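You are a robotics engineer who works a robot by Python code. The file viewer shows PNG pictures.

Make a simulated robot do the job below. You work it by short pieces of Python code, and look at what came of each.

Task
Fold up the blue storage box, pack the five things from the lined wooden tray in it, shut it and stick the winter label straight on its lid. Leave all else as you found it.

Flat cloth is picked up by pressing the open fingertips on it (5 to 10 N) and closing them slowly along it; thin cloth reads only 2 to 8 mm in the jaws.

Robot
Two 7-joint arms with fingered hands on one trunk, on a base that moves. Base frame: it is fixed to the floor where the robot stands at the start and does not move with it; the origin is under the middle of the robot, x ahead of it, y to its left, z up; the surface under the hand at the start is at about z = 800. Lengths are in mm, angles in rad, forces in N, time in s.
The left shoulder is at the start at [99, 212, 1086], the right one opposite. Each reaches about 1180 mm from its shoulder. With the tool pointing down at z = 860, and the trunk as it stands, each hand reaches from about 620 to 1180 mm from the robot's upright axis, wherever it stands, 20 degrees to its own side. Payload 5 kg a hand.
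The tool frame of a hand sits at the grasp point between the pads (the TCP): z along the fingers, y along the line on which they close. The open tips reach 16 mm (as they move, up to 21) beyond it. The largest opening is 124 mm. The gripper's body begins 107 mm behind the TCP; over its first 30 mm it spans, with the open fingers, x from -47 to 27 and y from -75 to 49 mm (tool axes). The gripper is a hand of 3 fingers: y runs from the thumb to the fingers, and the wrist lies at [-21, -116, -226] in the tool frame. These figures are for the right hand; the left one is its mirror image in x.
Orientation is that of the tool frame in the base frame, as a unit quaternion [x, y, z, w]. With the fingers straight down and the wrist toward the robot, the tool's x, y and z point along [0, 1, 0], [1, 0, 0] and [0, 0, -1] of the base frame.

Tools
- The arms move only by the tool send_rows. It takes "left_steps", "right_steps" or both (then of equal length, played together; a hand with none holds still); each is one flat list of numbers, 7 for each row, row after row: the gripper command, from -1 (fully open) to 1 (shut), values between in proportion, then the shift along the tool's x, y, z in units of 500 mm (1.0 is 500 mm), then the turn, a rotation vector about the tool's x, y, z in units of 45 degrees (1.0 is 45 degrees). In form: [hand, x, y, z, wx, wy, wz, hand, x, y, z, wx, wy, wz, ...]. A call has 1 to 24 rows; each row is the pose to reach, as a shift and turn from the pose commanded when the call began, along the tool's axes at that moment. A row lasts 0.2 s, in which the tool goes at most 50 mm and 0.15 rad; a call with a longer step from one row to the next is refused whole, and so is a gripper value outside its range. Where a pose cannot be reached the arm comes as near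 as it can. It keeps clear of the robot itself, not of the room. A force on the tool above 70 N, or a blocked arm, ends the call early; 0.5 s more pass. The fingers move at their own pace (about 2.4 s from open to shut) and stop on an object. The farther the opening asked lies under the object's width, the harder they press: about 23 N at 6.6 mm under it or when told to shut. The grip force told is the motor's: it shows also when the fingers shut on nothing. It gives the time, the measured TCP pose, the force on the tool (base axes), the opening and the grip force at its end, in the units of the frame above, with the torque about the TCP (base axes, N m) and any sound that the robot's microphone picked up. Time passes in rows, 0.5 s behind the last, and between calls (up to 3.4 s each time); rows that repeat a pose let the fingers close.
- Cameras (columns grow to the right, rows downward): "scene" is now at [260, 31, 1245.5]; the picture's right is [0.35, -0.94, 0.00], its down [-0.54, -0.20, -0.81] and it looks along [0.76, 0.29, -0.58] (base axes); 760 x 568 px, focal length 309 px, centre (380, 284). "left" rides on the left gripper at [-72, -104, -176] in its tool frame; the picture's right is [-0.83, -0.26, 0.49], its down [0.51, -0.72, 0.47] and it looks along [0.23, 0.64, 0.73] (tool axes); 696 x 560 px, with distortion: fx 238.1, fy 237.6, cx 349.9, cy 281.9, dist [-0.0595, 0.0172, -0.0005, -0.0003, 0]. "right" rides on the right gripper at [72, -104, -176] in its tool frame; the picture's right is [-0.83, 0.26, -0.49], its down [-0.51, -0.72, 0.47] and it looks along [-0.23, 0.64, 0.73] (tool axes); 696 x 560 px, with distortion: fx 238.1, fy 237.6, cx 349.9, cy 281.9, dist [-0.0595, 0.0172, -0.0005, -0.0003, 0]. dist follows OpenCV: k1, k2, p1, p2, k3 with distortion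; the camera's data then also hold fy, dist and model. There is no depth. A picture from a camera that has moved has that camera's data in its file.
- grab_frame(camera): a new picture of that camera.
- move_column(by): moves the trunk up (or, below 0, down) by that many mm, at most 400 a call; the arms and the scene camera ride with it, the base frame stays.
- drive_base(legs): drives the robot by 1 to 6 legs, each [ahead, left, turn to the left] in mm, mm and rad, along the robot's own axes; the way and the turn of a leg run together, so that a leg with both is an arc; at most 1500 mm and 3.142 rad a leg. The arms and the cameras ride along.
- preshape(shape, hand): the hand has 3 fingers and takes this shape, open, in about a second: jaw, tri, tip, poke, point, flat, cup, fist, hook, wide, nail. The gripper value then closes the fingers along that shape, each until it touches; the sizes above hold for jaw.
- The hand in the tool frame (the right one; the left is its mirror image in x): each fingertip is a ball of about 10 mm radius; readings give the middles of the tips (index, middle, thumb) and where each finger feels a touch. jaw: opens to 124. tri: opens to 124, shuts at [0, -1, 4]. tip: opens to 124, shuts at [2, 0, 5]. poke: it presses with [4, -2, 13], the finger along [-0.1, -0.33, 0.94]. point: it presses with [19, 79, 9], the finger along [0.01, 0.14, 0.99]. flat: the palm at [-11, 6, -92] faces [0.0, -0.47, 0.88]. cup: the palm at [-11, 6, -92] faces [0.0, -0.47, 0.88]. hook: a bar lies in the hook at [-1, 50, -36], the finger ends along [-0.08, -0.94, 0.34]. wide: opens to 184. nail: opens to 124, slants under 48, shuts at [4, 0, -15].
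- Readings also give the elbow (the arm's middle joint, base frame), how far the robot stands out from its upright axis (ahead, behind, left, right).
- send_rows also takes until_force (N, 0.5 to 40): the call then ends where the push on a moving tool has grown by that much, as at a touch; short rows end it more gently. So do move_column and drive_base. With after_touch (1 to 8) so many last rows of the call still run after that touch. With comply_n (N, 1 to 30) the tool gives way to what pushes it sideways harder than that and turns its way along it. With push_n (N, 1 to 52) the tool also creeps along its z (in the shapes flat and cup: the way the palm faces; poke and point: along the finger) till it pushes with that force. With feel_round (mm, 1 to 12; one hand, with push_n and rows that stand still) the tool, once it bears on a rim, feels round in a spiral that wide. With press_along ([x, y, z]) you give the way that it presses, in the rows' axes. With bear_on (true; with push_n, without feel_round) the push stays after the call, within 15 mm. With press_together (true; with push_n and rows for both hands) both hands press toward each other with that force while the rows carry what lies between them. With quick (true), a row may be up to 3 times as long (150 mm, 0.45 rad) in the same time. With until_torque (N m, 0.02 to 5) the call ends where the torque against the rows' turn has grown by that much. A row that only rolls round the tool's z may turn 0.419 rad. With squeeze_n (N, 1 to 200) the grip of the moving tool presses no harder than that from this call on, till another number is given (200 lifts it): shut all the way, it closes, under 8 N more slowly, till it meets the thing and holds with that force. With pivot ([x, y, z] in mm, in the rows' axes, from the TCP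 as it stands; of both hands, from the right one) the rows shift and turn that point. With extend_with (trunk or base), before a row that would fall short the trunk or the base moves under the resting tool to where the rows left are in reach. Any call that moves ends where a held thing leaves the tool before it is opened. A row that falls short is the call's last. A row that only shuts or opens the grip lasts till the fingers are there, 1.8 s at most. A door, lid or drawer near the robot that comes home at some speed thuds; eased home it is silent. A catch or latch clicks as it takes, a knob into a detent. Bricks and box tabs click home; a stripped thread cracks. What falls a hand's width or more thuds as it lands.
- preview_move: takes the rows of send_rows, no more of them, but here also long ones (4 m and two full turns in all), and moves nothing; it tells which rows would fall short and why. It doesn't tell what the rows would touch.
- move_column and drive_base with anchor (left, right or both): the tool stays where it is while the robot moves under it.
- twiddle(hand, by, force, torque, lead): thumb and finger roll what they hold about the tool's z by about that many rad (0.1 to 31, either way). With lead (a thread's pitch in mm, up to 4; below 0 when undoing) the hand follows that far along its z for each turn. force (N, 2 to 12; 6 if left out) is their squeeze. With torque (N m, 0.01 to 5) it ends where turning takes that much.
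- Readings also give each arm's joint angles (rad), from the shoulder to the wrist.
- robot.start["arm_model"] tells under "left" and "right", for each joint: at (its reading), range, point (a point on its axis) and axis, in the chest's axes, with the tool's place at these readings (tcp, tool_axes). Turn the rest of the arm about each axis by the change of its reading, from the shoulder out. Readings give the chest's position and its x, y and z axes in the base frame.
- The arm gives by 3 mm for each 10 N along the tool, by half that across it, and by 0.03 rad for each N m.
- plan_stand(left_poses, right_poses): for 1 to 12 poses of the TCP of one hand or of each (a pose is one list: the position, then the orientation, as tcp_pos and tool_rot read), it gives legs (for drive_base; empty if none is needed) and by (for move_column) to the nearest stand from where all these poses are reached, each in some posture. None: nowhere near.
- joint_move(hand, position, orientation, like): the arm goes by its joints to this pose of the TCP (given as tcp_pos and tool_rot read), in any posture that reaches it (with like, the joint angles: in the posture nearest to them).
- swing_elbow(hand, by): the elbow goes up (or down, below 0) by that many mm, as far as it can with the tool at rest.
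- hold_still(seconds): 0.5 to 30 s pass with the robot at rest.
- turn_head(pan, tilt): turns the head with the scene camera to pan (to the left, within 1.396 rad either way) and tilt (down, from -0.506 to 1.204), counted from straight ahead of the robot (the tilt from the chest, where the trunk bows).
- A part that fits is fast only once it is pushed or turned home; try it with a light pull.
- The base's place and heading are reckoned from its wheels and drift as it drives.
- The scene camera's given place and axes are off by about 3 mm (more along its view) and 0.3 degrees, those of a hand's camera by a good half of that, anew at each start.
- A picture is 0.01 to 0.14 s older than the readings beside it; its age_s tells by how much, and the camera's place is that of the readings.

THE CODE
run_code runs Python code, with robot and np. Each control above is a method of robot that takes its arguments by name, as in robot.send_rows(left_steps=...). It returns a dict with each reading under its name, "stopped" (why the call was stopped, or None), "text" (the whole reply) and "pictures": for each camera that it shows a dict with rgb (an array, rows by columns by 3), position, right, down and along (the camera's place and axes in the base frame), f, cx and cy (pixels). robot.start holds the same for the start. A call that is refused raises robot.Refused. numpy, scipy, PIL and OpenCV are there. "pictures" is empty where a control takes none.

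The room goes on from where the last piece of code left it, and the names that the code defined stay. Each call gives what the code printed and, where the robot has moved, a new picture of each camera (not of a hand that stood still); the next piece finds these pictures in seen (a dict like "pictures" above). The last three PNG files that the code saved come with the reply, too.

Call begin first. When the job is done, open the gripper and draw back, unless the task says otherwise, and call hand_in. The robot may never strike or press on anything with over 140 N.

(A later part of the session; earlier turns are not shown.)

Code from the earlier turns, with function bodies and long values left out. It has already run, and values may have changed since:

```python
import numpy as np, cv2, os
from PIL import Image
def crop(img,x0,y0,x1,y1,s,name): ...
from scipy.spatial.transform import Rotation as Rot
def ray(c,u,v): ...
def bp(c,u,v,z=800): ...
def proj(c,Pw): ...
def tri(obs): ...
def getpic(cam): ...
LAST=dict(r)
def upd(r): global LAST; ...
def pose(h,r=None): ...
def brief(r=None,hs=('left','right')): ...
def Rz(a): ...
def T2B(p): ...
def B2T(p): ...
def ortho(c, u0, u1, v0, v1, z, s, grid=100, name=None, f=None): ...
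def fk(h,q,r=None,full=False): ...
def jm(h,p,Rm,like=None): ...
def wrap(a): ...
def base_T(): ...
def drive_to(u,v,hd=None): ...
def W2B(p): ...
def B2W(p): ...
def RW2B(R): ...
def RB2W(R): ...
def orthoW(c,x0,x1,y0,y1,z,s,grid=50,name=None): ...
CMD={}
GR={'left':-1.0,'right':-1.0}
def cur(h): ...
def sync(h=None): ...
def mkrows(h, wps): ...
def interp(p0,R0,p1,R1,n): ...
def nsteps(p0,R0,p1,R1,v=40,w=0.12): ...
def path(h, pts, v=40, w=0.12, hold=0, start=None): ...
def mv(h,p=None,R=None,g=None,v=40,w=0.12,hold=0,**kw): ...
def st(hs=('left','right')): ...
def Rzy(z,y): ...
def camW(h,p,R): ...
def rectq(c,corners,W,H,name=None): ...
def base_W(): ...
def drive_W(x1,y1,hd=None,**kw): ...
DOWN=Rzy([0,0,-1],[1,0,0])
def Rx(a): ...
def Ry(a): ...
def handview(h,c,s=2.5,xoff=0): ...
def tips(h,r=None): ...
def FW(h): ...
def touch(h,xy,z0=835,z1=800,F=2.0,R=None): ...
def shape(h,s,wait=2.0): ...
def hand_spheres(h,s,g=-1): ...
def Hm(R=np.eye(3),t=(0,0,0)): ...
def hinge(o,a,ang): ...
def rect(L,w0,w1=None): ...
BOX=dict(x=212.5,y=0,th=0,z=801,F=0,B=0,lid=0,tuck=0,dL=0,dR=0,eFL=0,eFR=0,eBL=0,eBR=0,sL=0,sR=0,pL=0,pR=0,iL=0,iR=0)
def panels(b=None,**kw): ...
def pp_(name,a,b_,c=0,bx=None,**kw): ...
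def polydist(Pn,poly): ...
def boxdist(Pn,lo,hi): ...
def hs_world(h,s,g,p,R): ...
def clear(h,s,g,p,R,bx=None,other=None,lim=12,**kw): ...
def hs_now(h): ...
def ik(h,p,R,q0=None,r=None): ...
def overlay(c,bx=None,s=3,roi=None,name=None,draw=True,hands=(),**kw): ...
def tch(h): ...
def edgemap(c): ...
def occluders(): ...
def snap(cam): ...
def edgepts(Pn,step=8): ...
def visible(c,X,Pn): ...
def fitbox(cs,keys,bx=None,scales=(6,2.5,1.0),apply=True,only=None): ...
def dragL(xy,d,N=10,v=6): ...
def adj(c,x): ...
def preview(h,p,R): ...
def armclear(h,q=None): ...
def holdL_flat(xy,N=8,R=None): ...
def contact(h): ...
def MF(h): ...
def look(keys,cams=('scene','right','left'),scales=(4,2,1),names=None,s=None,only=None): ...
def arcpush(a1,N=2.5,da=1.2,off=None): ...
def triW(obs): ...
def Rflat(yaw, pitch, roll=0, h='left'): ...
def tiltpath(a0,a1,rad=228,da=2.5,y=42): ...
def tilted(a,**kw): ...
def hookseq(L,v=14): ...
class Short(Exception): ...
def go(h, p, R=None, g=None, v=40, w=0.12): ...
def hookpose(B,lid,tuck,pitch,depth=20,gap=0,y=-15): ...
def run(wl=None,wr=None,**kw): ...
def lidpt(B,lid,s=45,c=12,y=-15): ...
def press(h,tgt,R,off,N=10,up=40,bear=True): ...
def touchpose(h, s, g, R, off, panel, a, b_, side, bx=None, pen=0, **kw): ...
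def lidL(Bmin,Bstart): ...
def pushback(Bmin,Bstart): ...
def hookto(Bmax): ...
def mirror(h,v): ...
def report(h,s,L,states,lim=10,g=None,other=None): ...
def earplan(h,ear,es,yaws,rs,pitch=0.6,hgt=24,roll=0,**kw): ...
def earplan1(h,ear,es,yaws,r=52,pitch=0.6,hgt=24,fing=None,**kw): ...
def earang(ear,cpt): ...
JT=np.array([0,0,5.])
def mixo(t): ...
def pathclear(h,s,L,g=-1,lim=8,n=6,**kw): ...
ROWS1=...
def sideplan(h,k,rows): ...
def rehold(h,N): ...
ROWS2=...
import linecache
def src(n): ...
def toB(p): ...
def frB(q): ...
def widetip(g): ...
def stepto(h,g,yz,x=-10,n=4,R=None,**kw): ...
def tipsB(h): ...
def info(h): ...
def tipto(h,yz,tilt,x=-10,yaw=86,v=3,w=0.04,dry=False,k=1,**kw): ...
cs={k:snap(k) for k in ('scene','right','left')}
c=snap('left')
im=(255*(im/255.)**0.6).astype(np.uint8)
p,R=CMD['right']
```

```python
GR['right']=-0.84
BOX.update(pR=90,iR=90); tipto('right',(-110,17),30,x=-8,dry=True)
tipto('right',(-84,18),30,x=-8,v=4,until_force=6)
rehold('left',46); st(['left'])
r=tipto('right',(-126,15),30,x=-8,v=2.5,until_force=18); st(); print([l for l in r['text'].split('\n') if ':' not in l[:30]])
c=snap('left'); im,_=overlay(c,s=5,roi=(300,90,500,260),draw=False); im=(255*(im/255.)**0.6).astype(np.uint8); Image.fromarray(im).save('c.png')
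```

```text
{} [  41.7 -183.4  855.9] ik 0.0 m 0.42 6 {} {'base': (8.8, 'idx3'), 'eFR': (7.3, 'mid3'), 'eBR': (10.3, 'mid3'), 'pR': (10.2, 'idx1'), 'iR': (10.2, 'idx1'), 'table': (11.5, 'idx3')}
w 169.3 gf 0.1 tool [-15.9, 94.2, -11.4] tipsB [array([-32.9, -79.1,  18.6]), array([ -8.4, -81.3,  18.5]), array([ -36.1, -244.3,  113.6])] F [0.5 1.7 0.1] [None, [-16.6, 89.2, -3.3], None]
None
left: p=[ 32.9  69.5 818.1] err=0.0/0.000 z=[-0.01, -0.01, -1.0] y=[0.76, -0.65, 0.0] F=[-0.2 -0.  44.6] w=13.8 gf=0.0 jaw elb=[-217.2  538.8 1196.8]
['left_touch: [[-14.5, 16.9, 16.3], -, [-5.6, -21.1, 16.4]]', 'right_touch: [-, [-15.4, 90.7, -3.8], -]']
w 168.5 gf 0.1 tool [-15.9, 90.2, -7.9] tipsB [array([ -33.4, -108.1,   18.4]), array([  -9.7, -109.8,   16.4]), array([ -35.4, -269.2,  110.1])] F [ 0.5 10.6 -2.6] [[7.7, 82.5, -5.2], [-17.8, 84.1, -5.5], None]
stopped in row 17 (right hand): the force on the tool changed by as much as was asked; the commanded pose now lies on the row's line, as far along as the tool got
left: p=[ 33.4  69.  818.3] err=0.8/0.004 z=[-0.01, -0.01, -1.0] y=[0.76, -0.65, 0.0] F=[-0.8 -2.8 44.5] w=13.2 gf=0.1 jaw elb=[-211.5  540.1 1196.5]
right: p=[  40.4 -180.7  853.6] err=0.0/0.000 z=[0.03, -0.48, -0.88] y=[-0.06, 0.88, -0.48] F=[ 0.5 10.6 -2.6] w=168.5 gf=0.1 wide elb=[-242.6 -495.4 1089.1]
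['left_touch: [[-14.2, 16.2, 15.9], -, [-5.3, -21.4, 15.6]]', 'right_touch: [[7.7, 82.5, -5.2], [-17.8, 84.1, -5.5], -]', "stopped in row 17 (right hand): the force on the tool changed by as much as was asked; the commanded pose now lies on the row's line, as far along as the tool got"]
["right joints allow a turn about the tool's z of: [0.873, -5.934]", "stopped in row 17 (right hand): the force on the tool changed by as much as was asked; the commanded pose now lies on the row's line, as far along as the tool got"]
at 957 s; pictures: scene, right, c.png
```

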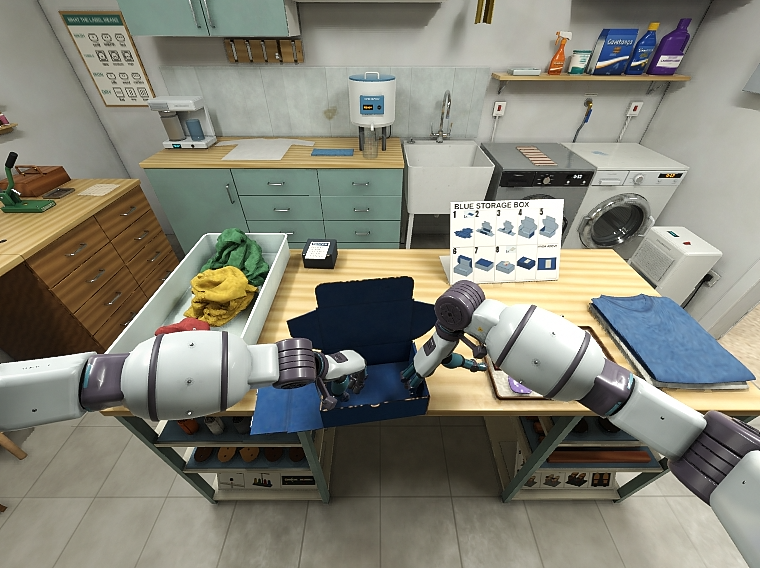

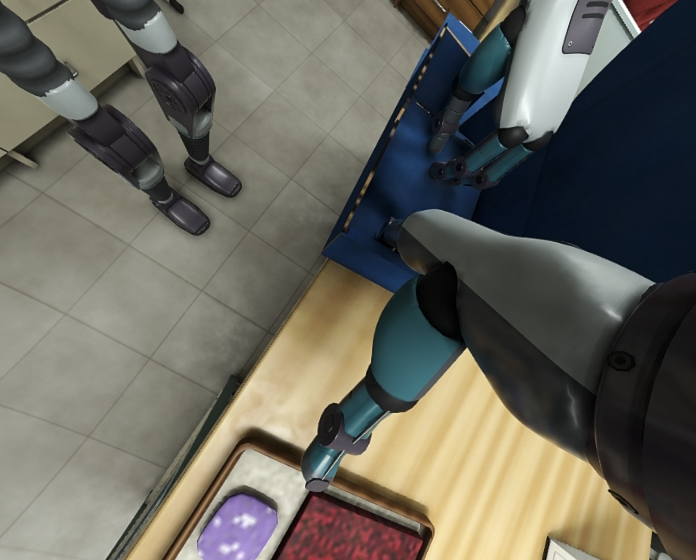

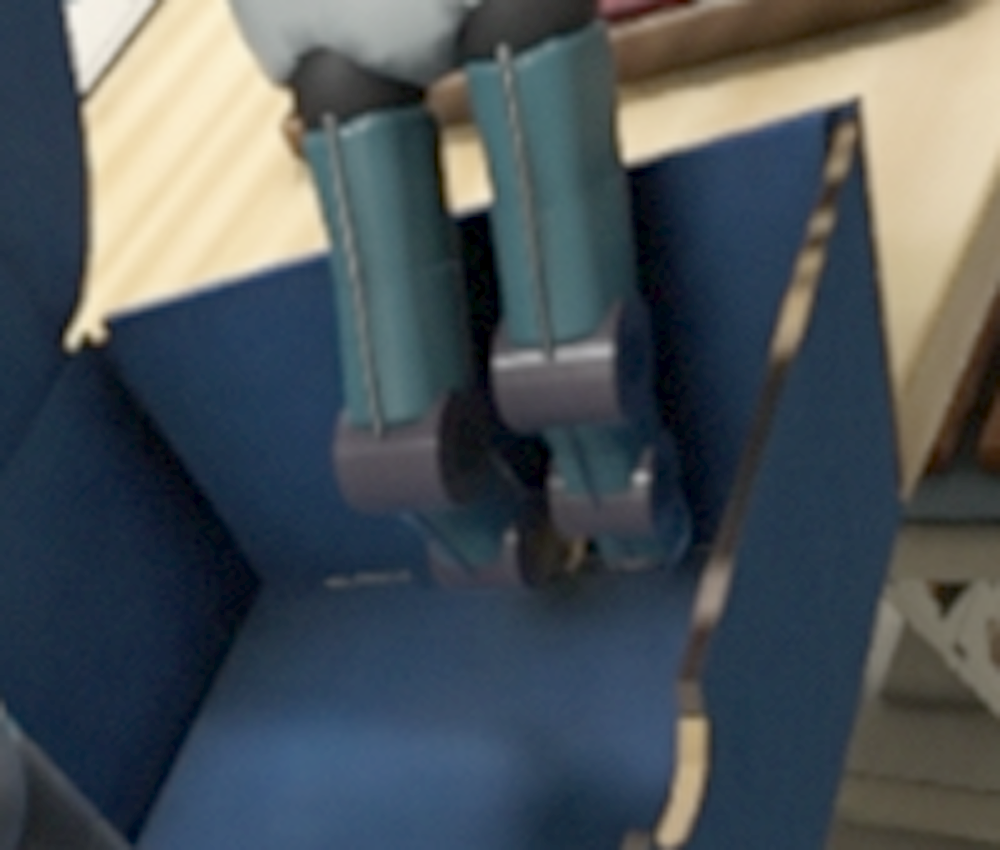

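```python
print(r['text'][-600:])
r=tipto('right',(-100,18),30,x=-8,v=2); 
r=tipto('right',(-88,22),30,x=-8,v=3); print([l for l in r['text'].split('\n') if ':' not in l[:30]])
c=snap('left'); im,_=overlay(c,s=5,roi=(300,90,500,260),draw=False); im=(255*(im/255.)**0.6).astype(np.uint8); Image.fromarray(im).save('c.png')
```

```text
-0.993, 1.784, -2.094, 1.555, 2.382]
right_elbow: [1231.8, 1163.5, 1089.1]
right joints allow a turn about the tool's z of: [0.873, -5.934]
trunk travel left (down, up): [-554.0, 9.0]
robot x, y, heading: [1652.9, 790.5, -2.817]
stands out: [638.0, 260.0, 628.0, 582.0]
chest position: [1665.8, 794.2, 1373.9]
chest axes: [[-0.9368, -0.3143, -0.1539], [0.3181, -0.948, -0.0005], [-0.1457, -0.0495, 0.9881]]
head pan, tilt: [0.002, 0.698]
stopped in row 17 (right hand): the force on the tool changed by as much as was asked; the commanded pose now lies on the row's line, as far along as the tool got
Traceback (most recent call last):
  File "code104", line 2, in <module>
    r=tipto('right',(-100,18),30,x=-8,v=2);
  File "code97", line 8, in tipto
    r=run(**{'wr' if h=='right' else 'wl':path(h,L,v=v,w=w,hold=2)},**kw); info(h); print(r['stopped']); return r
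                                                                           ~~~~^^^
  File "code96", line 3, in info
    def info(h): print('w',LAST[h+'_grip_width'],'gf',LAST[h+'_grip_force'],'tool',LAST[h+'_fingertips'][1],'tipsB',tipsB(h),'F',FW(h),LAST[h+'_touch'])
                                                                                                                                       ~~~~^^^^^^^^^^^^
KeyError: 'right_touch'
at 959 s; pictures: scene, right
```

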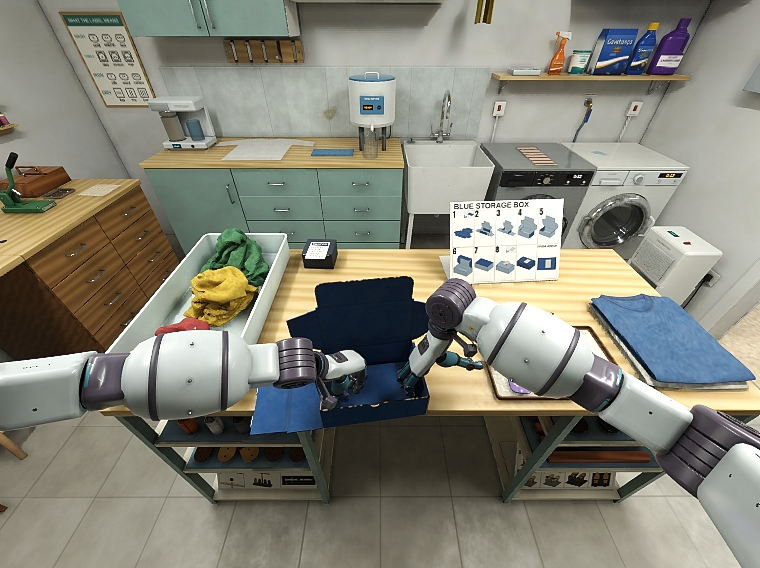

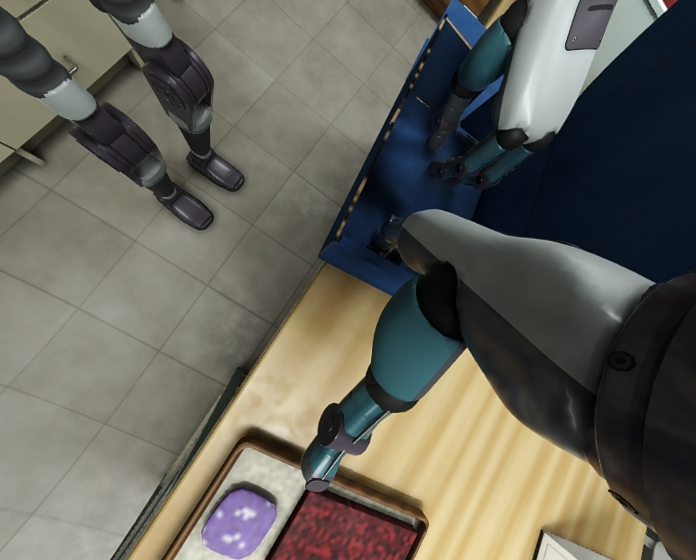

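```python
def info(h): print('w',LAST[h+'_grip_width'],'gf',LAST[h+'_grip_force'],'tool',LAST[h+'_fingertips'][1],'tipsB',tipsB(h),'F',FW(h),LAST.get(h+'_touch'))
rehold('left',20)
tipto('right',(-85,30),25,x=-10,v=6)
tipto('right',(-75,125),10,x=-15,v=15,w=0.08)
c=snap('left'); im,_=overlay(c,s=5,roi=(300,90,500,260),draw=False); im=(255*(im/255.)**0.6).astype(np.uint8); Image.fromarray(im).save('c.png')
cs={k:snap(k) for k in ('scene','right')}
fitbox([cs['scene'],cs['right']],['x','y','th','sR','F','B','lid'],scales=(3,1.5,1),only=['base','F','B','lid','tuck','dL','dR','sL','iL','sR'])
im,_=overlay(cs['scene'],s=7,roi=(310,335,450,435),draw=False); im=(255*(im/255.)**0.6).astype(np.uint8); Image.fromarray(im).save('a.png')
```

```text
w 169.3 gf 0.0 tool [-15.5, 95.0, -10.0] tipsB [array([-34.5, -88.4,  29.1]), array([ -9.9, -90. ,  27.1]), array([ -38.6, -257.9,  114.6])] F [0.4 0.7 0.3] None
None
w 169.3 gf 0.1 tool [-15.5, 95.0, -10.0] tipsB [array([-39.5, -77.4, 126.3]), array([-14.8, -78.4, 124.5]), array([ -44.1, -263.1,  165.8])] F [ 0.1 -0.6 -0.1] None
None
{'x': 46.0, 'y': 14.3, 'th': 0.1324, 'sR': 94.7, 'F': 88.2, 'B': 89.4, 'lid': 1.5} cost 0.34
at 965 s; pictures: scene, right, c.png, a.png
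```

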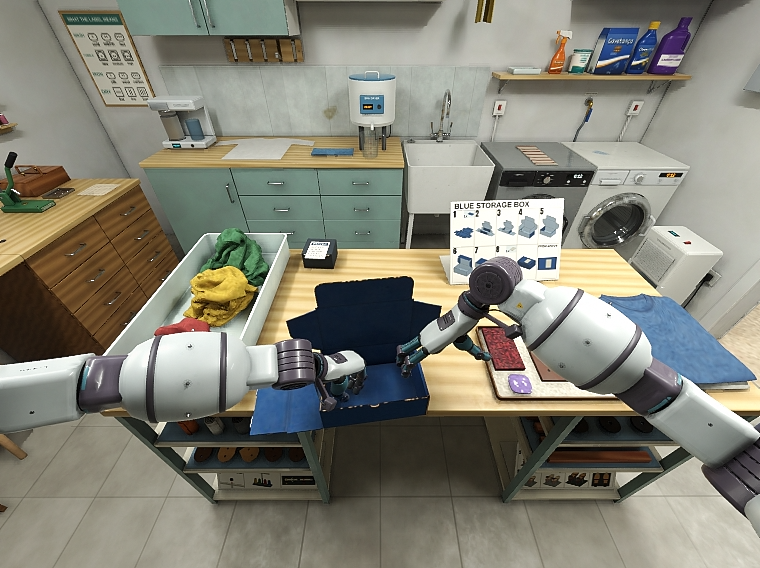

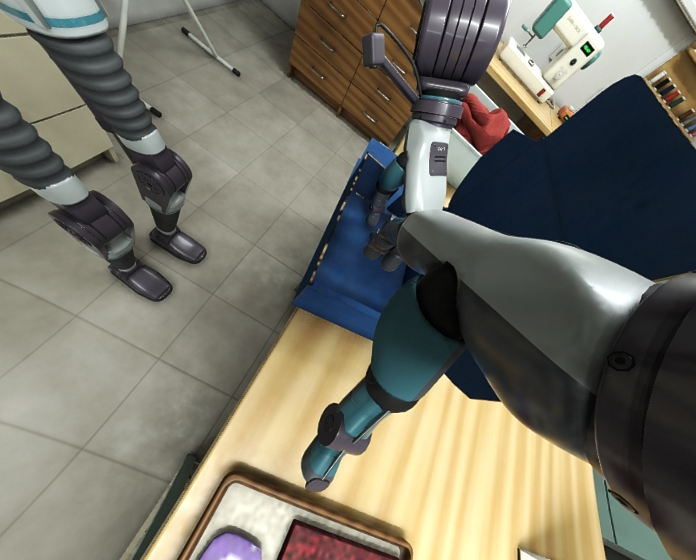

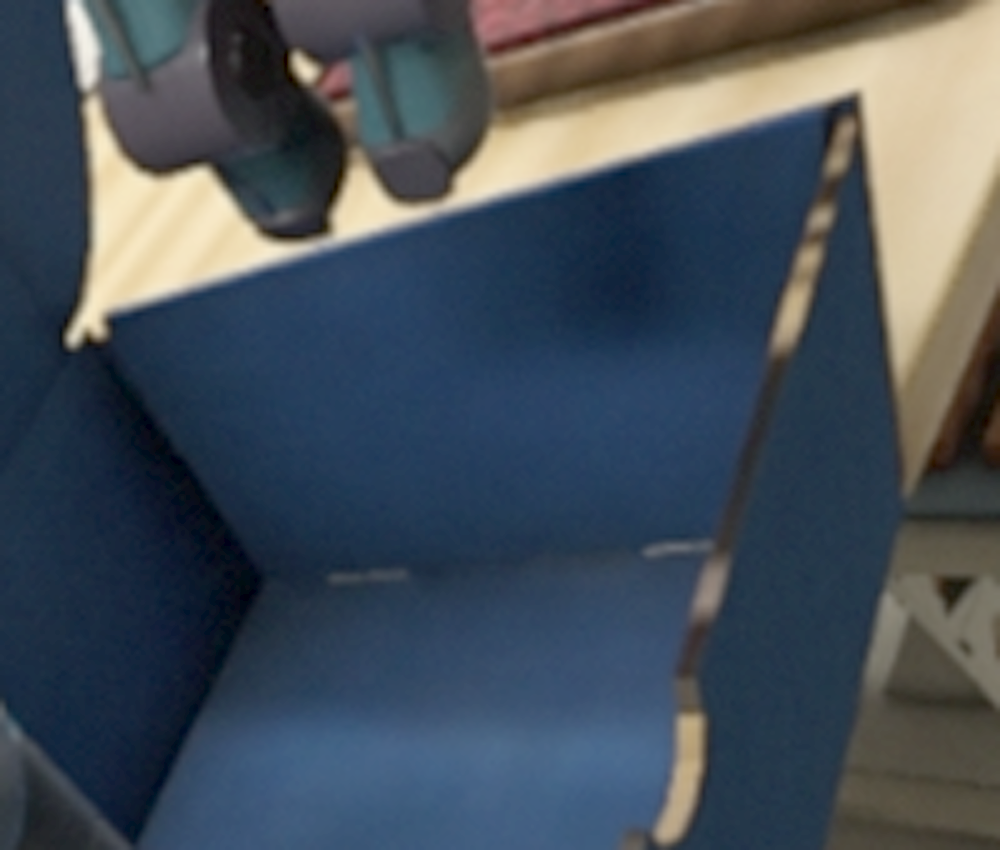

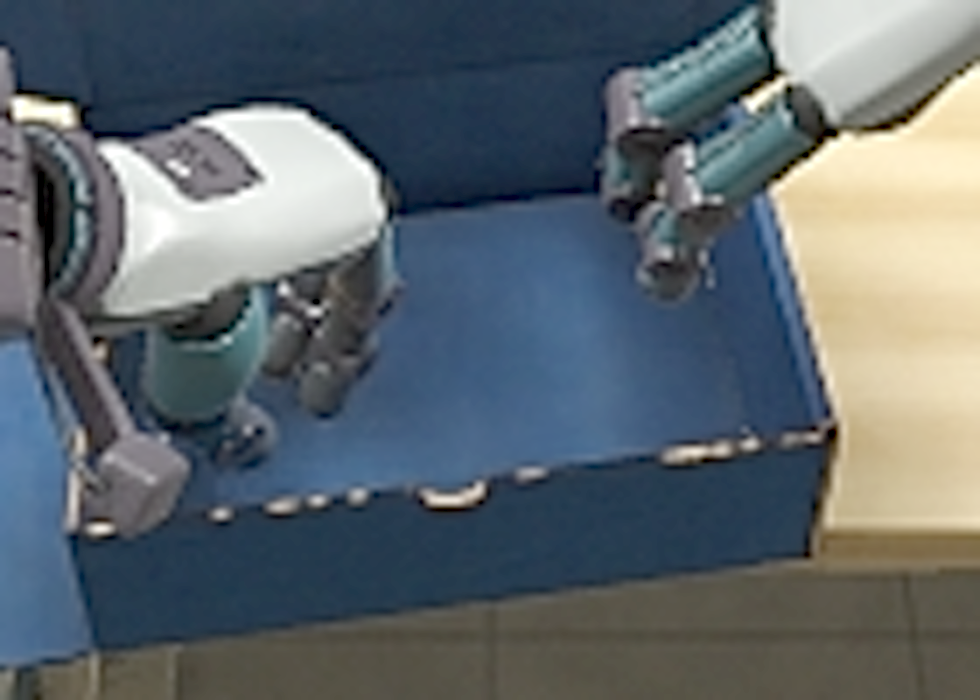

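```python
BOX.update(sR=90,pR=90,iR=90)
_upd0=upd
SND=[]
def upd(r):
    ex=[l for l in r['text'].split('\n') if any(s in l.lower() for s in('click','thud','crack','sound','heard','microph'))]
    if ex: SND.append((r.get('time_s'),ex)); print('SOUND',ex)
    return _upd0(r)
RP=Rz(np.pi/2+BOX['th'])@DOWN
go('right',frB([-25,-125,135]),RP,v=15,w=0.08)
shape('right','jaw',1.0); mv('right',g=0.3,hold=8)
pt=frB([-25,-125,24]); print(clear('right','jaw',0.3,pt,RP,other=hs_now('left'),lim=15))
mv('right',pt,v=6,until_force=4,hold=2); info('right')
mv('right',g=1,hold=10,squeeze_n=18); info('right'); st()
```

```text
{'base': (7.8, 'idx3'), 'eFR': (12.7, 'mid3'), 'table': (10.5, 'idx3')}
w 43.1 gf 0.0 tool [-16.1, 30.9, 5.2] tipsB [array([-31.3, -92.8,  22.2]), array([ -6.8, -93.2,  21.8]), array([ -23. , -156. ,   24.5])] F [-0.1 -0.3  0.1] None
w 9.9 gf 18.2 tool [-14.7, 13.3, 4.4] tipsB [array([ -33. , -113.5,   21.8]), array([  -9.6, -111.3,   21.1]), array([ -24. , -137.9,   22.9])] F [-0.1 -2.9 -0.1] [[7.5, 5.5, 3.9], [-15.8, 4.8, 3.4], [0.3, -4.8, 1.9]]
left: p=[ 33.3  70.3 819.8] err=1.9/0.002 z=[-0.0, -0.01, -1.0] y=[0.76, -0.64, -0.0] F=[ 2.4 -2.6 21.2] w=13.1 gf=0.0 jaw elb=[-213.7  542.7 1195.1]
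right: p=[  38.5 -112.4  826.5] err=1.7/0.006 z=[0.0, -0.0, -1.0] y=[-0.14, 0.99, -0.0] F=[-0.1 -2.9 -0.1] w=9.9 gf=18.2 jaw elb=[-278.8 -485.4 1050.7]
['left_touch: [[-14.1, 16.0, 16.2], -, [-5.2, -21.1, 15.5]]', 'right_touch: [[7.5, 5.5, 3.9], [-15.8, 4.8, 3.4], [0.3, -4.8, 1.9]]']
at 982 s; pictures: scene, right
```

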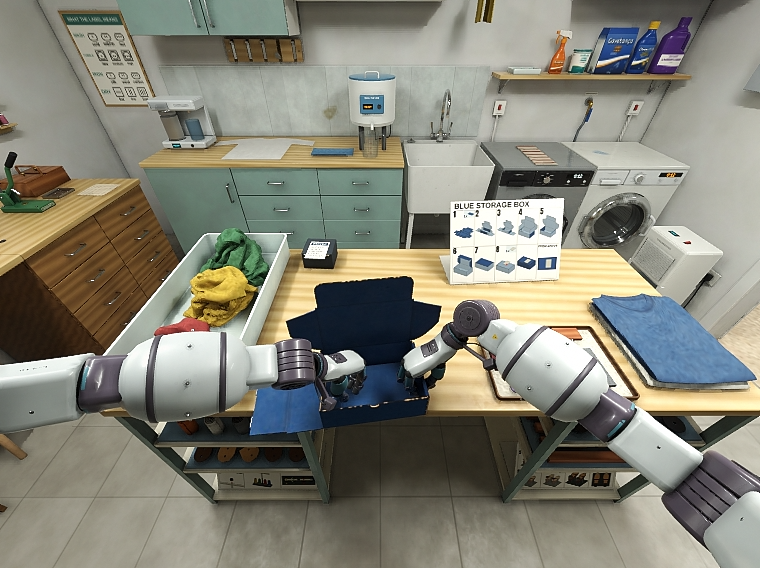

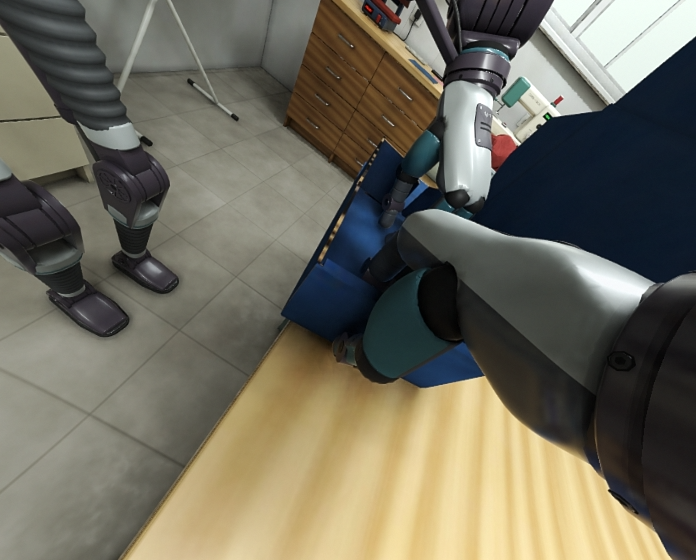

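```python
B0=dict(BOX)
ROWSL=ROWS1+ROWS2[:10]+[(90,130,'i',66,-8,84,1.32)]
for pose in [dict(x=46,y=14,th=0.13),dict(x=50,y=-35,th=0.08)]:
    BOX.update(pose); print(pose)
    RHR=Rz(0.7+BOX['th'])@DOWN; ph=frB([-4,-45,18])
    oth=hs_world('right','jaw',0.8,ph,RHR)
    print('holder',ph,clear('right','jaw',0.8,ph,RHR,lim=25),ik('right',ph,RHR)[1])
    L,S=sideplan('left','L',ROWSL); report('left','flat',L,S,lim=14,other=oth)
BOX.update(B0)
```

```text
{'x': 46, 'y': 14, 'th': 0.13}
holder [ 47.9 -31.1 819. ] {'base': (1.8, 'idx3'), 'table': (4.5, 'idx3')} 0.011154039374769813
{'sL': 0, 'pL': 0.0, 'iL': 0.0} [-137.2  216.9  695.1] ik 0.0 m 0.59 4 {} {'sL': (0.3, 'mid2'), 'pL': (2.3, 'mid2'), 'iL': (5.4, 'mid2')}
{'sL': 12, 'pL': 0.0, 'iL': 0.0} [-137.4  218.1  711.4] ik 0.0 m 0.54 4 {} {'sL': (0.2, 'idx3'), 'pL': (2.9, 'mid2'), 'iL': (5.8, 'mid2')}
{'sL': 25, 'pL': 0.0, 'iL': 0.0} [-133.4  227.3  725. ] ik 0.0 m 0.53 4 {} {'sL': (0.2, 'idx3'), 'pL': (8.8, 'mid2'), 'iL': (10.3, 'mid2')}
{'sL': 38, 'pL': 0.0, 'iL': 0.0} [-109.6  252.1  746.5] ik 0.0 m 0.54 7 {} {'sL': (0.3, 'idx3'), 'pL': (9.8, 'idx2'), 'iL': (13.1, 'idx2')}
{'sL': 50, 'pL': 0.0, 'iL': 0.0} [-70.6 271.1 769.6] ik 0.0 m 0.05 7 {} {'sL': (0.3, 'idx3'), 'pL': (8.2, 'idx3'), 'iL': (11.0, 'idx2')}
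{'sL': 62, 'pL': 0.0, 'iL': 0.0} [-36.5 277.1 788.1] ik 0.0 m 0.56 3 {'basket': 63} {'sL': (0.3, 'mid3'), 'pL': (7.8, 'mid3'), 'iL': (11.9, 'mid3')}
{'sL': 75, 'pL': 0.0, 'iL': 0.0} [-20.2 271.6 799.6] ik 0.0 m 0.42 3 {'basket': 43} {'sL': (0.3, 'mid3'), 'pL': (8.1, 'mid3'), 'iL': (13.1, 'mid3')}
{'sL': 88, 'pL': 0.0, 'iL': 0.0} [-13.3 260.5 806.7] ik 0.0 m 0.35 3 {'basket': 39} {'eBL': (10.1, 'mid3'), 'sL': (0.3, 'mid3'), 'pL': (8.2, 'mid3'), 'iL': (13.3, 'mid3')}
{'sL': 84, 'pL': 0.0, 'iL': 0.0} [-53.5 256.2 813.6] ik 0.0 m 0.42 3 {'basket': 86} {'sL': (0.3, 'mid3'), 'pL': (2.6, 'mid3'), 'iL': (6.6, 'mid3')}
{'sL': 84, 'pL': 0.0, 'iL': 0.0} [-50.2 261.1 846.9] ik 0.0 m 0.29 3 {} {'pL': (11.8, 'mid3'), 'iL': (0.3, 'mid3')}
{'sL': 84, 'pL': 0.0, 'iL': 0.0} [-45.9 266.1 881.7] ik 0.0 m 0.16 3 {} {'iL': (0.3, 'mid3')}
{'sL': 89, 'pL': 5.0, 'iL': 5.0} [-39.7 245.5 893.9] ik 0.0 m 0.1 3 {} {'iL': (0.2, 'mid3')}
{'sL': 90, 'pL': 12.5, 'iL': 12.5} [-34.  228.7 897.1] ik 0.0 m 0.06 3 {} {'iL': (0.2, 'mid3')}
{'sL': 90, 'pL': 22.5, 'iL': 22.5} [-32.5 211.2 895.8] ik 0.0 m 0.49 4 {} {'iL': (0.3, 'mid3')}
{'sL': 90, 'pL': 35.0, 'iL': 35.0} [-31.9 196.9 893.5] ik 0.0 m 0.46 4 {} {'iL': (0.3, 'mid3')}
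{'sL': 90, 'pL': 45.0, 'iL': 45.0} [-31.8 191.4 891.3] ik 0.0 m 0.45 4 {} {'iL': (0.3, 'mid3')}
{'sL': 90, 'pL': 55.0, 'iL': 55.0} [-31.7 190.6 890.6] ik 0.0 m 0.45 4 {} {'iL': (0.3, 'mid3')}
{'sL': 90, 'pL': 62.5, 'iL': 62.5} [-31.4 192.7 890.8] ik 0.0 m 0.47 4 {} {'iL': (0.3, 'mid3')}
{'sL': 90, 'pL': 65.0, 'iL': 65.0} [-12.8 190.4 911.7] ik 0.0 m 0.54 4 {} {'iL': (0.3, 'mid3')}
{'x': 50, 'y': -35, 'th': 0.08}
holder [ 49.6 -80.2 819. ] {'base': (1.8, 'idx3'), 'table': (4.5, 'idx3')} 0.011079977665104544
{'sL': 0, 'pL': 0.0, 'iL': 0.0} [-122.8  176.8  695.1] ik 0.0 m 0.59 4 {} {'sL': (0.3, 'mid2'), 'pL': (2.3, 'mid2'), 'iL': (5.4, 'mid2'), 'table': (6.0, 'mid3')}
{'sL': 12, 'pL': 0.0, 'iL': 0.0} [-122.9  178.   711.4] ik 0.0 m 0.55 4 {} {'sL': (0.2, 'idx3'), 'pL': (2.9, 'mid2'), 'iL': (5.8, 'mid2'), 'table': (6.4, 'mid3')}
{'sL': 25, 'pL': 0.0, 'iL': 0.0} [-118.5  187.   725. ] ik 0.0 m 0.53 4 {} {'sL': (0.2, 'idx3'), 'pL': (8.8, 'mid2'), 'iL': (10.3, 'mid2'), 'table': (9.2, 'mid3')}
{'sL': 38, 'pL': 0.0, 'iL': 0.0} [-93.5 210.6 746.5] ik 0.0 m 0.56 4 {} {'sL': (0.3, 'idx3'), 'pL': (9.8, 'idx2'), 'iL': (13.1, 'idx2')}
{'sL': 50, 'pL': 0.0, 'iL': 0.0} [-53.6 227.6 769.6] ik 0.0 m 0.05 7 {'basket': 98} {'sL': (0.3, 'idx3'), 'pL': (8.2, 'idx3'), 'iL': (11.0, 'idx2')}
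{'sL': 62, 'pL': 0.0, 'iL': 0.0} [-19.3 231.9 788.1] ik 0.0 m 0.51 3 {'basket': 40} {'sL': (0.3, 'mid3'), 'pL': (7.8, 'mid3'), 'iL': (11.9, 'mid3')}
{'sL': 75, 'pL': 0.0, 'iL': 0.0} [ -3.3 225.5 799.6] ik 0.0 m 0.37 3 {'basket': 25} {'sL': (0.3, 'mid3'), 'pL': (8.1, 'mid3'), 'iL': (13.1, 'mid3')}
{'sL': 88, 'pL': 0.0, 'iL': 0.0} [  3.1 214.1 806.7] ik 0.0 m 0.3 3 {'basket': 25} {'eBL': (10.1, 'mid3'), 'sL': (0.3, 'mid3'), 'pL': (8.2, 'mid3'), 'iL': (13.3, 'mid3')}
{'sL': 84, 'pL': 0.0, 'iL': 0.0} [-37.2 211.9 813.6] ik 0.0 m 0.38 3 {'basket': 67} {'sL': (0.3, 'mid3'), 'pL': (2.6, 'mid3'), 'iL': (6.6, 'mid3')}
{'sL': 84, 'pL': 0.0, 'iL': 0.0} [-33.7 216.6 846.9] ik 0.0 m 0.27 3 {'basket': 87} {'pL': (11.8, 'mid3'), 'iL': (0.3, 'mid3')}
{'sL': 84, 'pL': 0.0, 'iL': 0.0} [-29.2 221.4 881.7] ik 0.0 m 0.15 3 {} {'iL': (0.3, 'mid3')}
{'sL': 89, 'pL': 5.0, 'iL': 5.0} [-24.1 200.5 893.9] ik 0.0 m 0.1 3 {} {'iL': (0.2, 'mid3')}
{'sL': 90, 'pL': 12.5, 'iL': 12.5} [-19.2 183.4 897.1] ik 0.0 m 0.07 3 {} {'iL': (0.2, 'mid3')}
{'sL': 90, 'pL': 22.5, 'iL': 22.5} [-18.5 165.9 895.8] ik 0.0 m 0.51 4 {} {'iL': (0.3, 'mid3')}
{'sL': 90, 'pL': 35.0, 'iL': 35.0} [-18.7 151.6 893.5] ik 0.0 m 0.48 4 {} {'iL': (0.3, 'mid3')}
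{'sL': 90, 'pL': 45.0, 'iL': 45.0} [-18.9 146.1 891.3] ik 0.0 m 0.48 4 {} {'iL': (0.3, 'mid3')}
{'sL': 90, 'pL': 55.0, 'iL': 55.0} [-18.8 145.2 890.6] ik 0.0 m 0.49 4 {} {'iL': (0.3, 'mid3')}
{'sL': 90, 'pL': 62.5, 'iL': 62.5} [-18.4 147.3 890.8] ik 0.0 m 0.51 4 {} {'iL': (0.3, 'mid3')}
{'sL': 90, 'pL': 65.0, 'iL': 65.0} [  0.1 144.1 911.7] ik 0.0 m 0.57 6 {} {'iL': (0.3, 'mid3')}
at 982 s; pictures: none, as the robot has not moved
```

```python
sync('left'); p,R=CMD['left']
mv('left',p+[0,0,15],v=5); mv('left',p+[0,0,135],v=20)
go('left',np.array([-70,215,960.]),Rz(-0.5)@DOWN,v=30)
mv('right',g=0.4,hold=6); info('right')
sync('right'); p,R=CMD['right']
mv('right',p+[0,0,105],v=15)
RHR=Rz(0.7+BOX['th'])@DOWN; ph=frB([-4,-45,18])
print(pathclear('right','jaw',[CMD['right'],(ph+[0,0,105],RHR),(ph+[0,0,10],RHR)],g=0.8,lim=15))
go('right',ph+[0,0,105],RHR,g=0.8,v=20,w=0.08)
cs=look(['x','y','th','F','B','lid','eFL','eBL'],cams=('scene','right','left'),scales=(2,1))
```

```text
Traceback (most recent call last):
  File "code108", line 1, in <module>
    sync('left'); p,R=CMD['left']
    ~~~~^^^^^^^^
  File "code14", line 10, in sync
    for k in ([h] if h else ['left','right']): CMD[k]=cur(k)
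                                                      ~~~^^^
  File "code14", line 8, in cur
    p,R=pose(h); return B2W(p),RB2W(R.as_matrix())
        ~~~~^^^
TypeError: 'dict' object is not callable
at 982 s; pictures: none, as the robot has not moved
```

```python
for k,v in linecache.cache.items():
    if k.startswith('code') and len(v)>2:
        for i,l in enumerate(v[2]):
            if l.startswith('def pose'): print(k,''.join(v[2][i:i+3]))
def pose(h,r=None):
    r=r or LAST; return np.array(r[h+'_tcp_pos'],float),Rot.from_quat(r[h+'_tool_rot'])
print(cur('left'),CMD['left'])
```

```text
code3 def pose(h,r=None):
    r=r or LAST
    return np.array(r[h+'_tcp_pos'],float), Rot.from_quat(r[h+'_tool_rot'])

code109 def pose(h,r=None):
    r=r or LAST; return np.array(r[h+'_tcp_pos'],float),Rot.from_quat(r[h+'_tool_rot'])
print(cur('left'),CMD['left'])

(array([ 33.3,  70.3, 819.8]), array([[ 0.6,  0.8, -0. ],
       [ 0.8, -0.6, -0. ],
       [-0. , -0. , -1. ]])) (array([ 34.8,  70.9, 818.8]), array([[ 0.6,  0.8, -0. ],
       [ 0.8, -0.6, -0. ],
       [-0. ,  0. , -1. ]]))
at 982 s; pictures: none, as the robot has not moved
```

```python
sync('left'); p,R=CMD['left']
mv('left',p+[0,0,15],v=5); mv('left',p+[0,0,135],v=20)
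go('left',np.array([-70,215,960.]),Rz(-0.5)@DOWN,v=30)
mv('right',g=0.4,hold=6); info('right')
sync('right'); p,R=CMD['right']
mv('right',p+[0,0,105],v=15)
RHR=Rz(0.7+BOX['th'])@DOWN; ph=frB([-4,-45,18])
print(pathclear('right','jaw',[CMD['right'],(ph+[0,0,105],RHR),(ph+[0,0,10],RHR)],g=0.8,lim=15))
go('right',ph+[0,0,105],RHR,g=0.8,v=20,w=0.08)
cs=look(['x','y','th','F','B','lid','eFL','eBL'],cams=('scene','right'),scales=(2,1))
```

```text
SOUND ['heard: click, click']
NOTE ['heard: click, click']
w 37.5 gf 0.0 tool [-16.1, 27.5, 5.1] tipsB [array([-30.6, -96.7,  20.9]), array([ -6.7, -97.7,  21.1]), array([ -23.3, -154.8,   23.7])] F [ 0.4 -0.   0.2] None
{'base': (11.8, 'idx3'), 'table': (14.5, 'idx3')}
{'x': 43.0, 'y': 13.8, 'th': 0.1392, 'F': 88.6, 'B': 86.6, 'lid': 5.0, 'eFL': 100.2, 'eBL': 93.7} cost 0.24
at 997 s; pictures: scene, right, left, a.png, b.png
```

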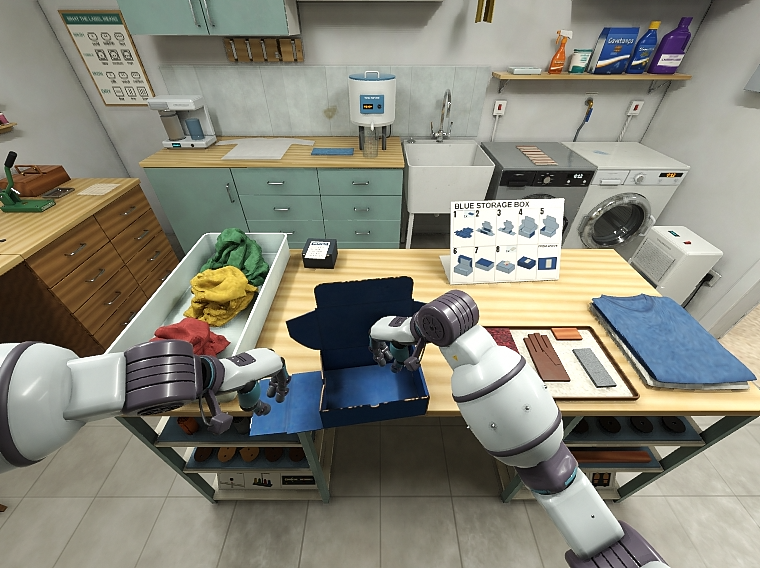

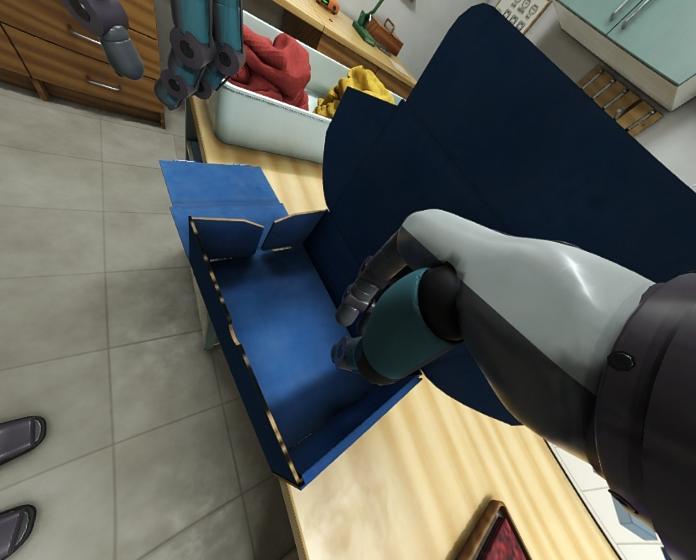

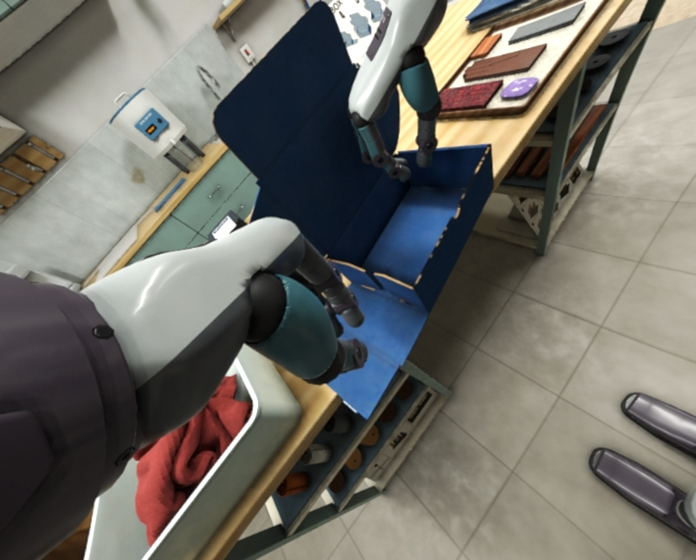

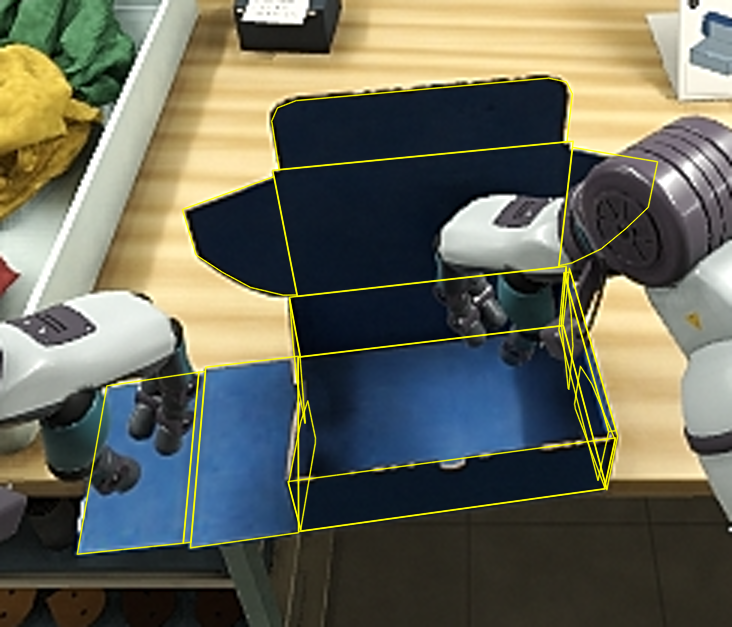

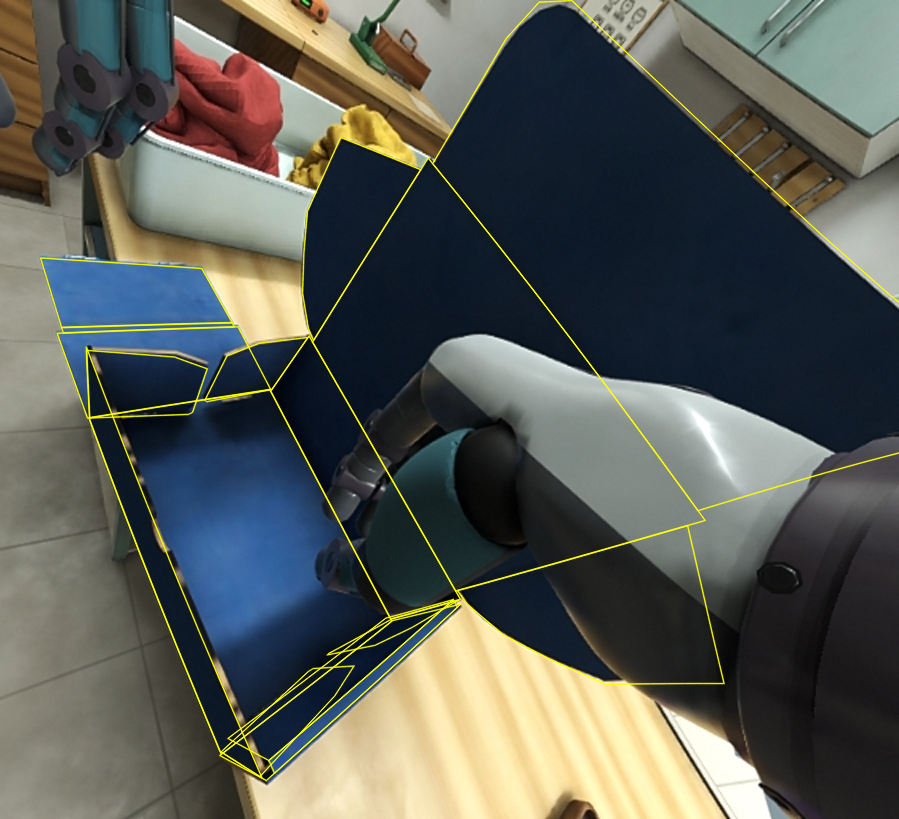

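```python
print(SND)
RHR=Rz(0.7+BOX['th'])@DOWN
press('right',frB([-4,-45,1.5+10]),RHR,np.array(JT,float),N=22,up=60)
L1L,S1L=sideplan('left','L',ROWS1)
p0,R0=L1L[0]; pre=p0+R0@np.array([0,0,0])+[-70,15,-14]
shape('left','flat',1.0)
way=[CMD['left'],(np.array([-190,235,900.]),Rflat(-0.35,0.45)),(pre,R0),(p0+[0,0,-14],R0)]
print(pathclear('left','flat',way,lim=20)); report('left','flat',way[1:],[{}]*3)
```

```text
[(991.5, ['heard: click, click'])]
right [-0.9 -2.6 21.3] [[44.7, -8.3, 801.1], [26.8, -42.0, 802.1]] {}
{'sL': (14.1, 'mid2'), 'pL': (15.3, 'mid2'), 'iL': (16.8, 'mid2')}
{} [-190.  235.  900.] ik 22.7 m 0.05 4 {} {}
{} [-212.1  230.   681.1] ik 0.0 m 0.51 3 {} {}
{} [-142.1  215.   681.1] ik 0.0 m 0.55 3 {} {}
at 1005 s; pictures: scene, right, left
```

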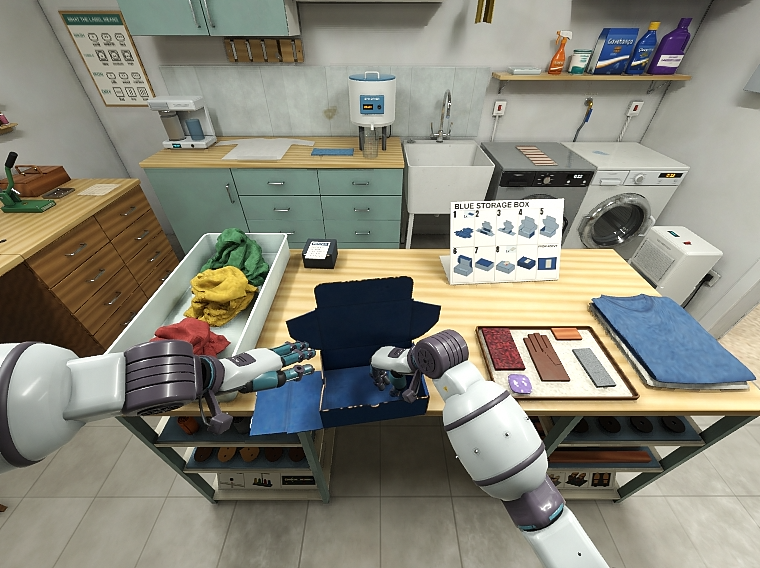

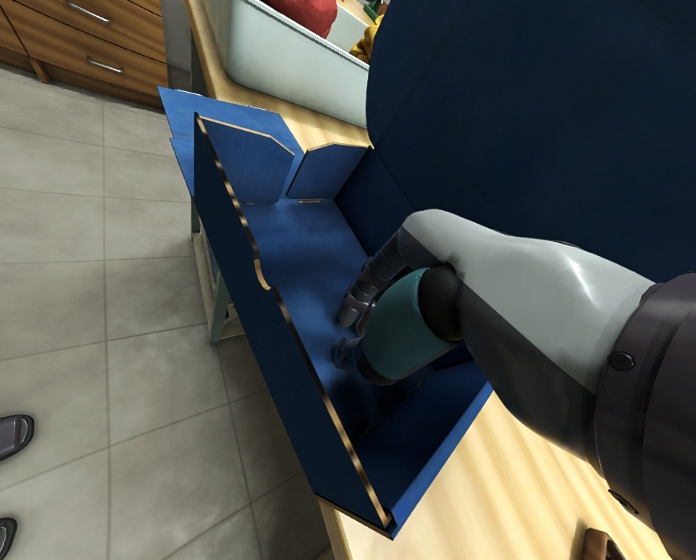

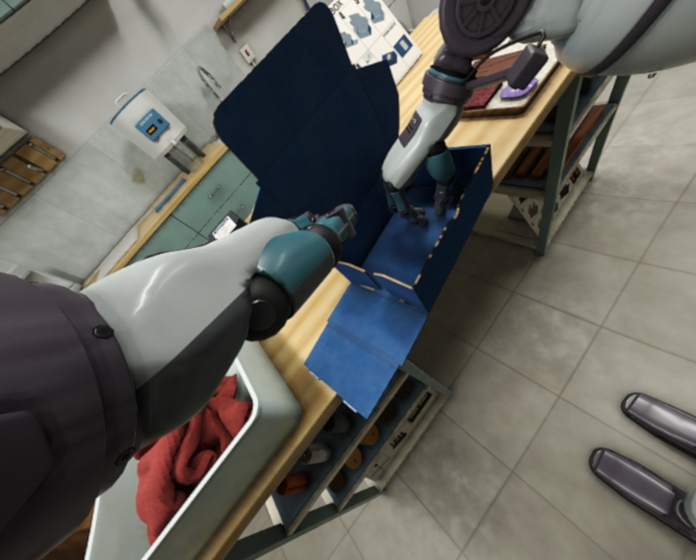

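```python
way=[CMD['left'],(np.array([-140,290,900.]),Rflat(-0.45,0.6)),(np.array([-205,270,790.]),Rflat(-0.4,0.4)),(pre,R0),(p0+[0,0,-14],R0)]
pc=pathclear('left','flat',way,lim=20); print(pc); report('left','flat',way[1:],[{}]*4)
if min(v[0] for v in pc.values())>8:
    for p,R in way[1:4]:
        go('left',p,R,v=25,w=0.08); print(armclear('left'),LAST['left_joint angles'])
    go('left',*way[4],v=10); st()
```

```text
{'sL': (14.1, 'mid2'), 'pL': (15.3, 'mid2'), 'iL': (16.8, 'mid2')}
{} [-140.  290.  900.] ik 0.0 m 0.11 4 {} {}
{} [-205.  270.  790.] ik 0.0 m 0.24 4 {} {}
{} [-212.1  230.   681.1] ik 0.0 m 0.58 4 {} {}
{} [-142.1  215.   681.1] ik 0.0 m 0.62 4 {} {}
{} [1.035, 1.545, -1.674, 2.407, 0.143, -0.565, 1.143]
{} [0.747, 1.396, -1.833, 2.265, -0.888, -0.735, 1.932]
{} [0.527, 1.082, -1.834, 1.923, -1.314, -1.122, 2.262]
left: p=[-142.6  213.6  681. ] err=1.5/0.008 z=[0.53, -0.16, -0.84] y=[0.8, -0.25, 0.55] F=[-0.4  0.4  0.5] w=0.0 gf=0.0 flat elb=[-393.6  600.5 1127.3]
right: p=[ 44.9 -29.4 818.3] err=0.8/0.003 z=[-0.0, 0.0, -1.0] y=[0.67, 0.74, -0.0] F=[-0.6  0.6 20.9] w=12.9 gf=0.1 jaw elb=[-391.7 -327.6  922.1]
['right_touch: [[14.4, 16.0, 15.9], -, [5.0, -21.4, 16.4]]']
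at 1015 s; pictures: scene, left
```

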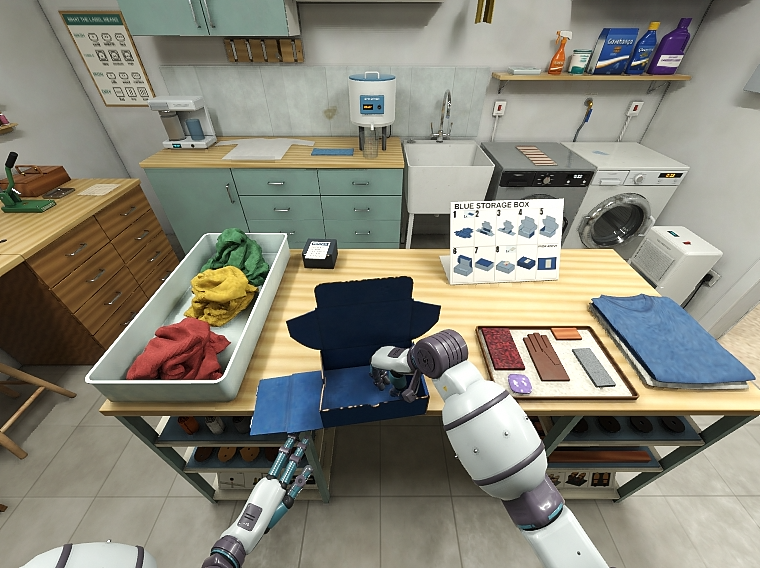

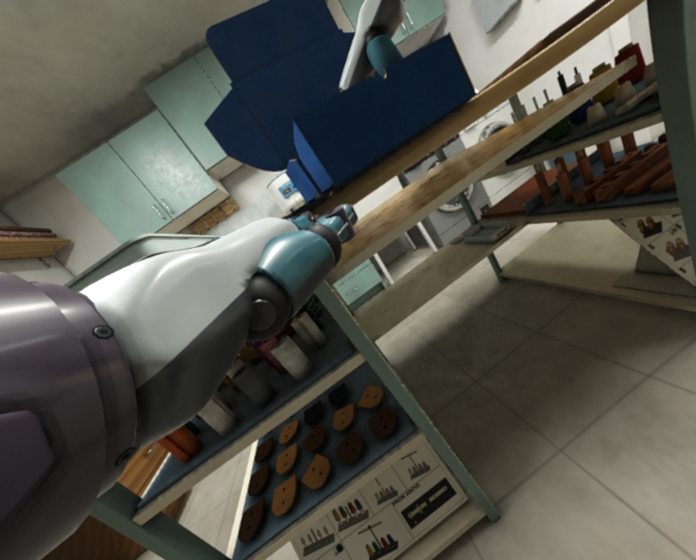

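```python
r=run(wl=path('left',L1L[0:4],v=6,w=0.05,hold=2),until_force=7); st(); print(LAST['left_joint angles'],armclear('left'))
BOX.update(sL=36)
cs=look(['x','y','th','sL','pL'],cams=('scene','right'),scales=(4,2,1))
```

```text
left: p=[-114.5  248.7  746.2] err=1.9/0.004 z=[0.39, -0.29, -0.88] y=[0.7, -0.53, 0.48] F=[ 0.3  1.1 -1.7] w=0.0 gf=0.0 flat elb=[-399.1  651.1 1225. ]
right: p=[ 45.2 -29.1 818.3] err=1.2/0.005 z=[-0.0, 0.0, -1.0] y=[0.67, 0.74, -0.0] F=[ 0.1  1.1 22.3] w=13.2 gf=0.2 jaw elb=[-391.6 -327.1  922. ]
['left_touch: [[-20.7, 130.9, -32.3], -, -]', 'right_touch: [[14.5, 16.4, 15.6], -, [3.8, -20.9, 15.9]]']
[0.829, 1.255, -1.822, 1.965, -1.473, -0.564, 2.426] {}
{'x': 45.2, 'y': 15.8, 'th': 0.1233, 'sL': 44.4, 'pL': 3.2} cost 0.33
at 1020 s; pictures: scene, left, a.png, b.png
```

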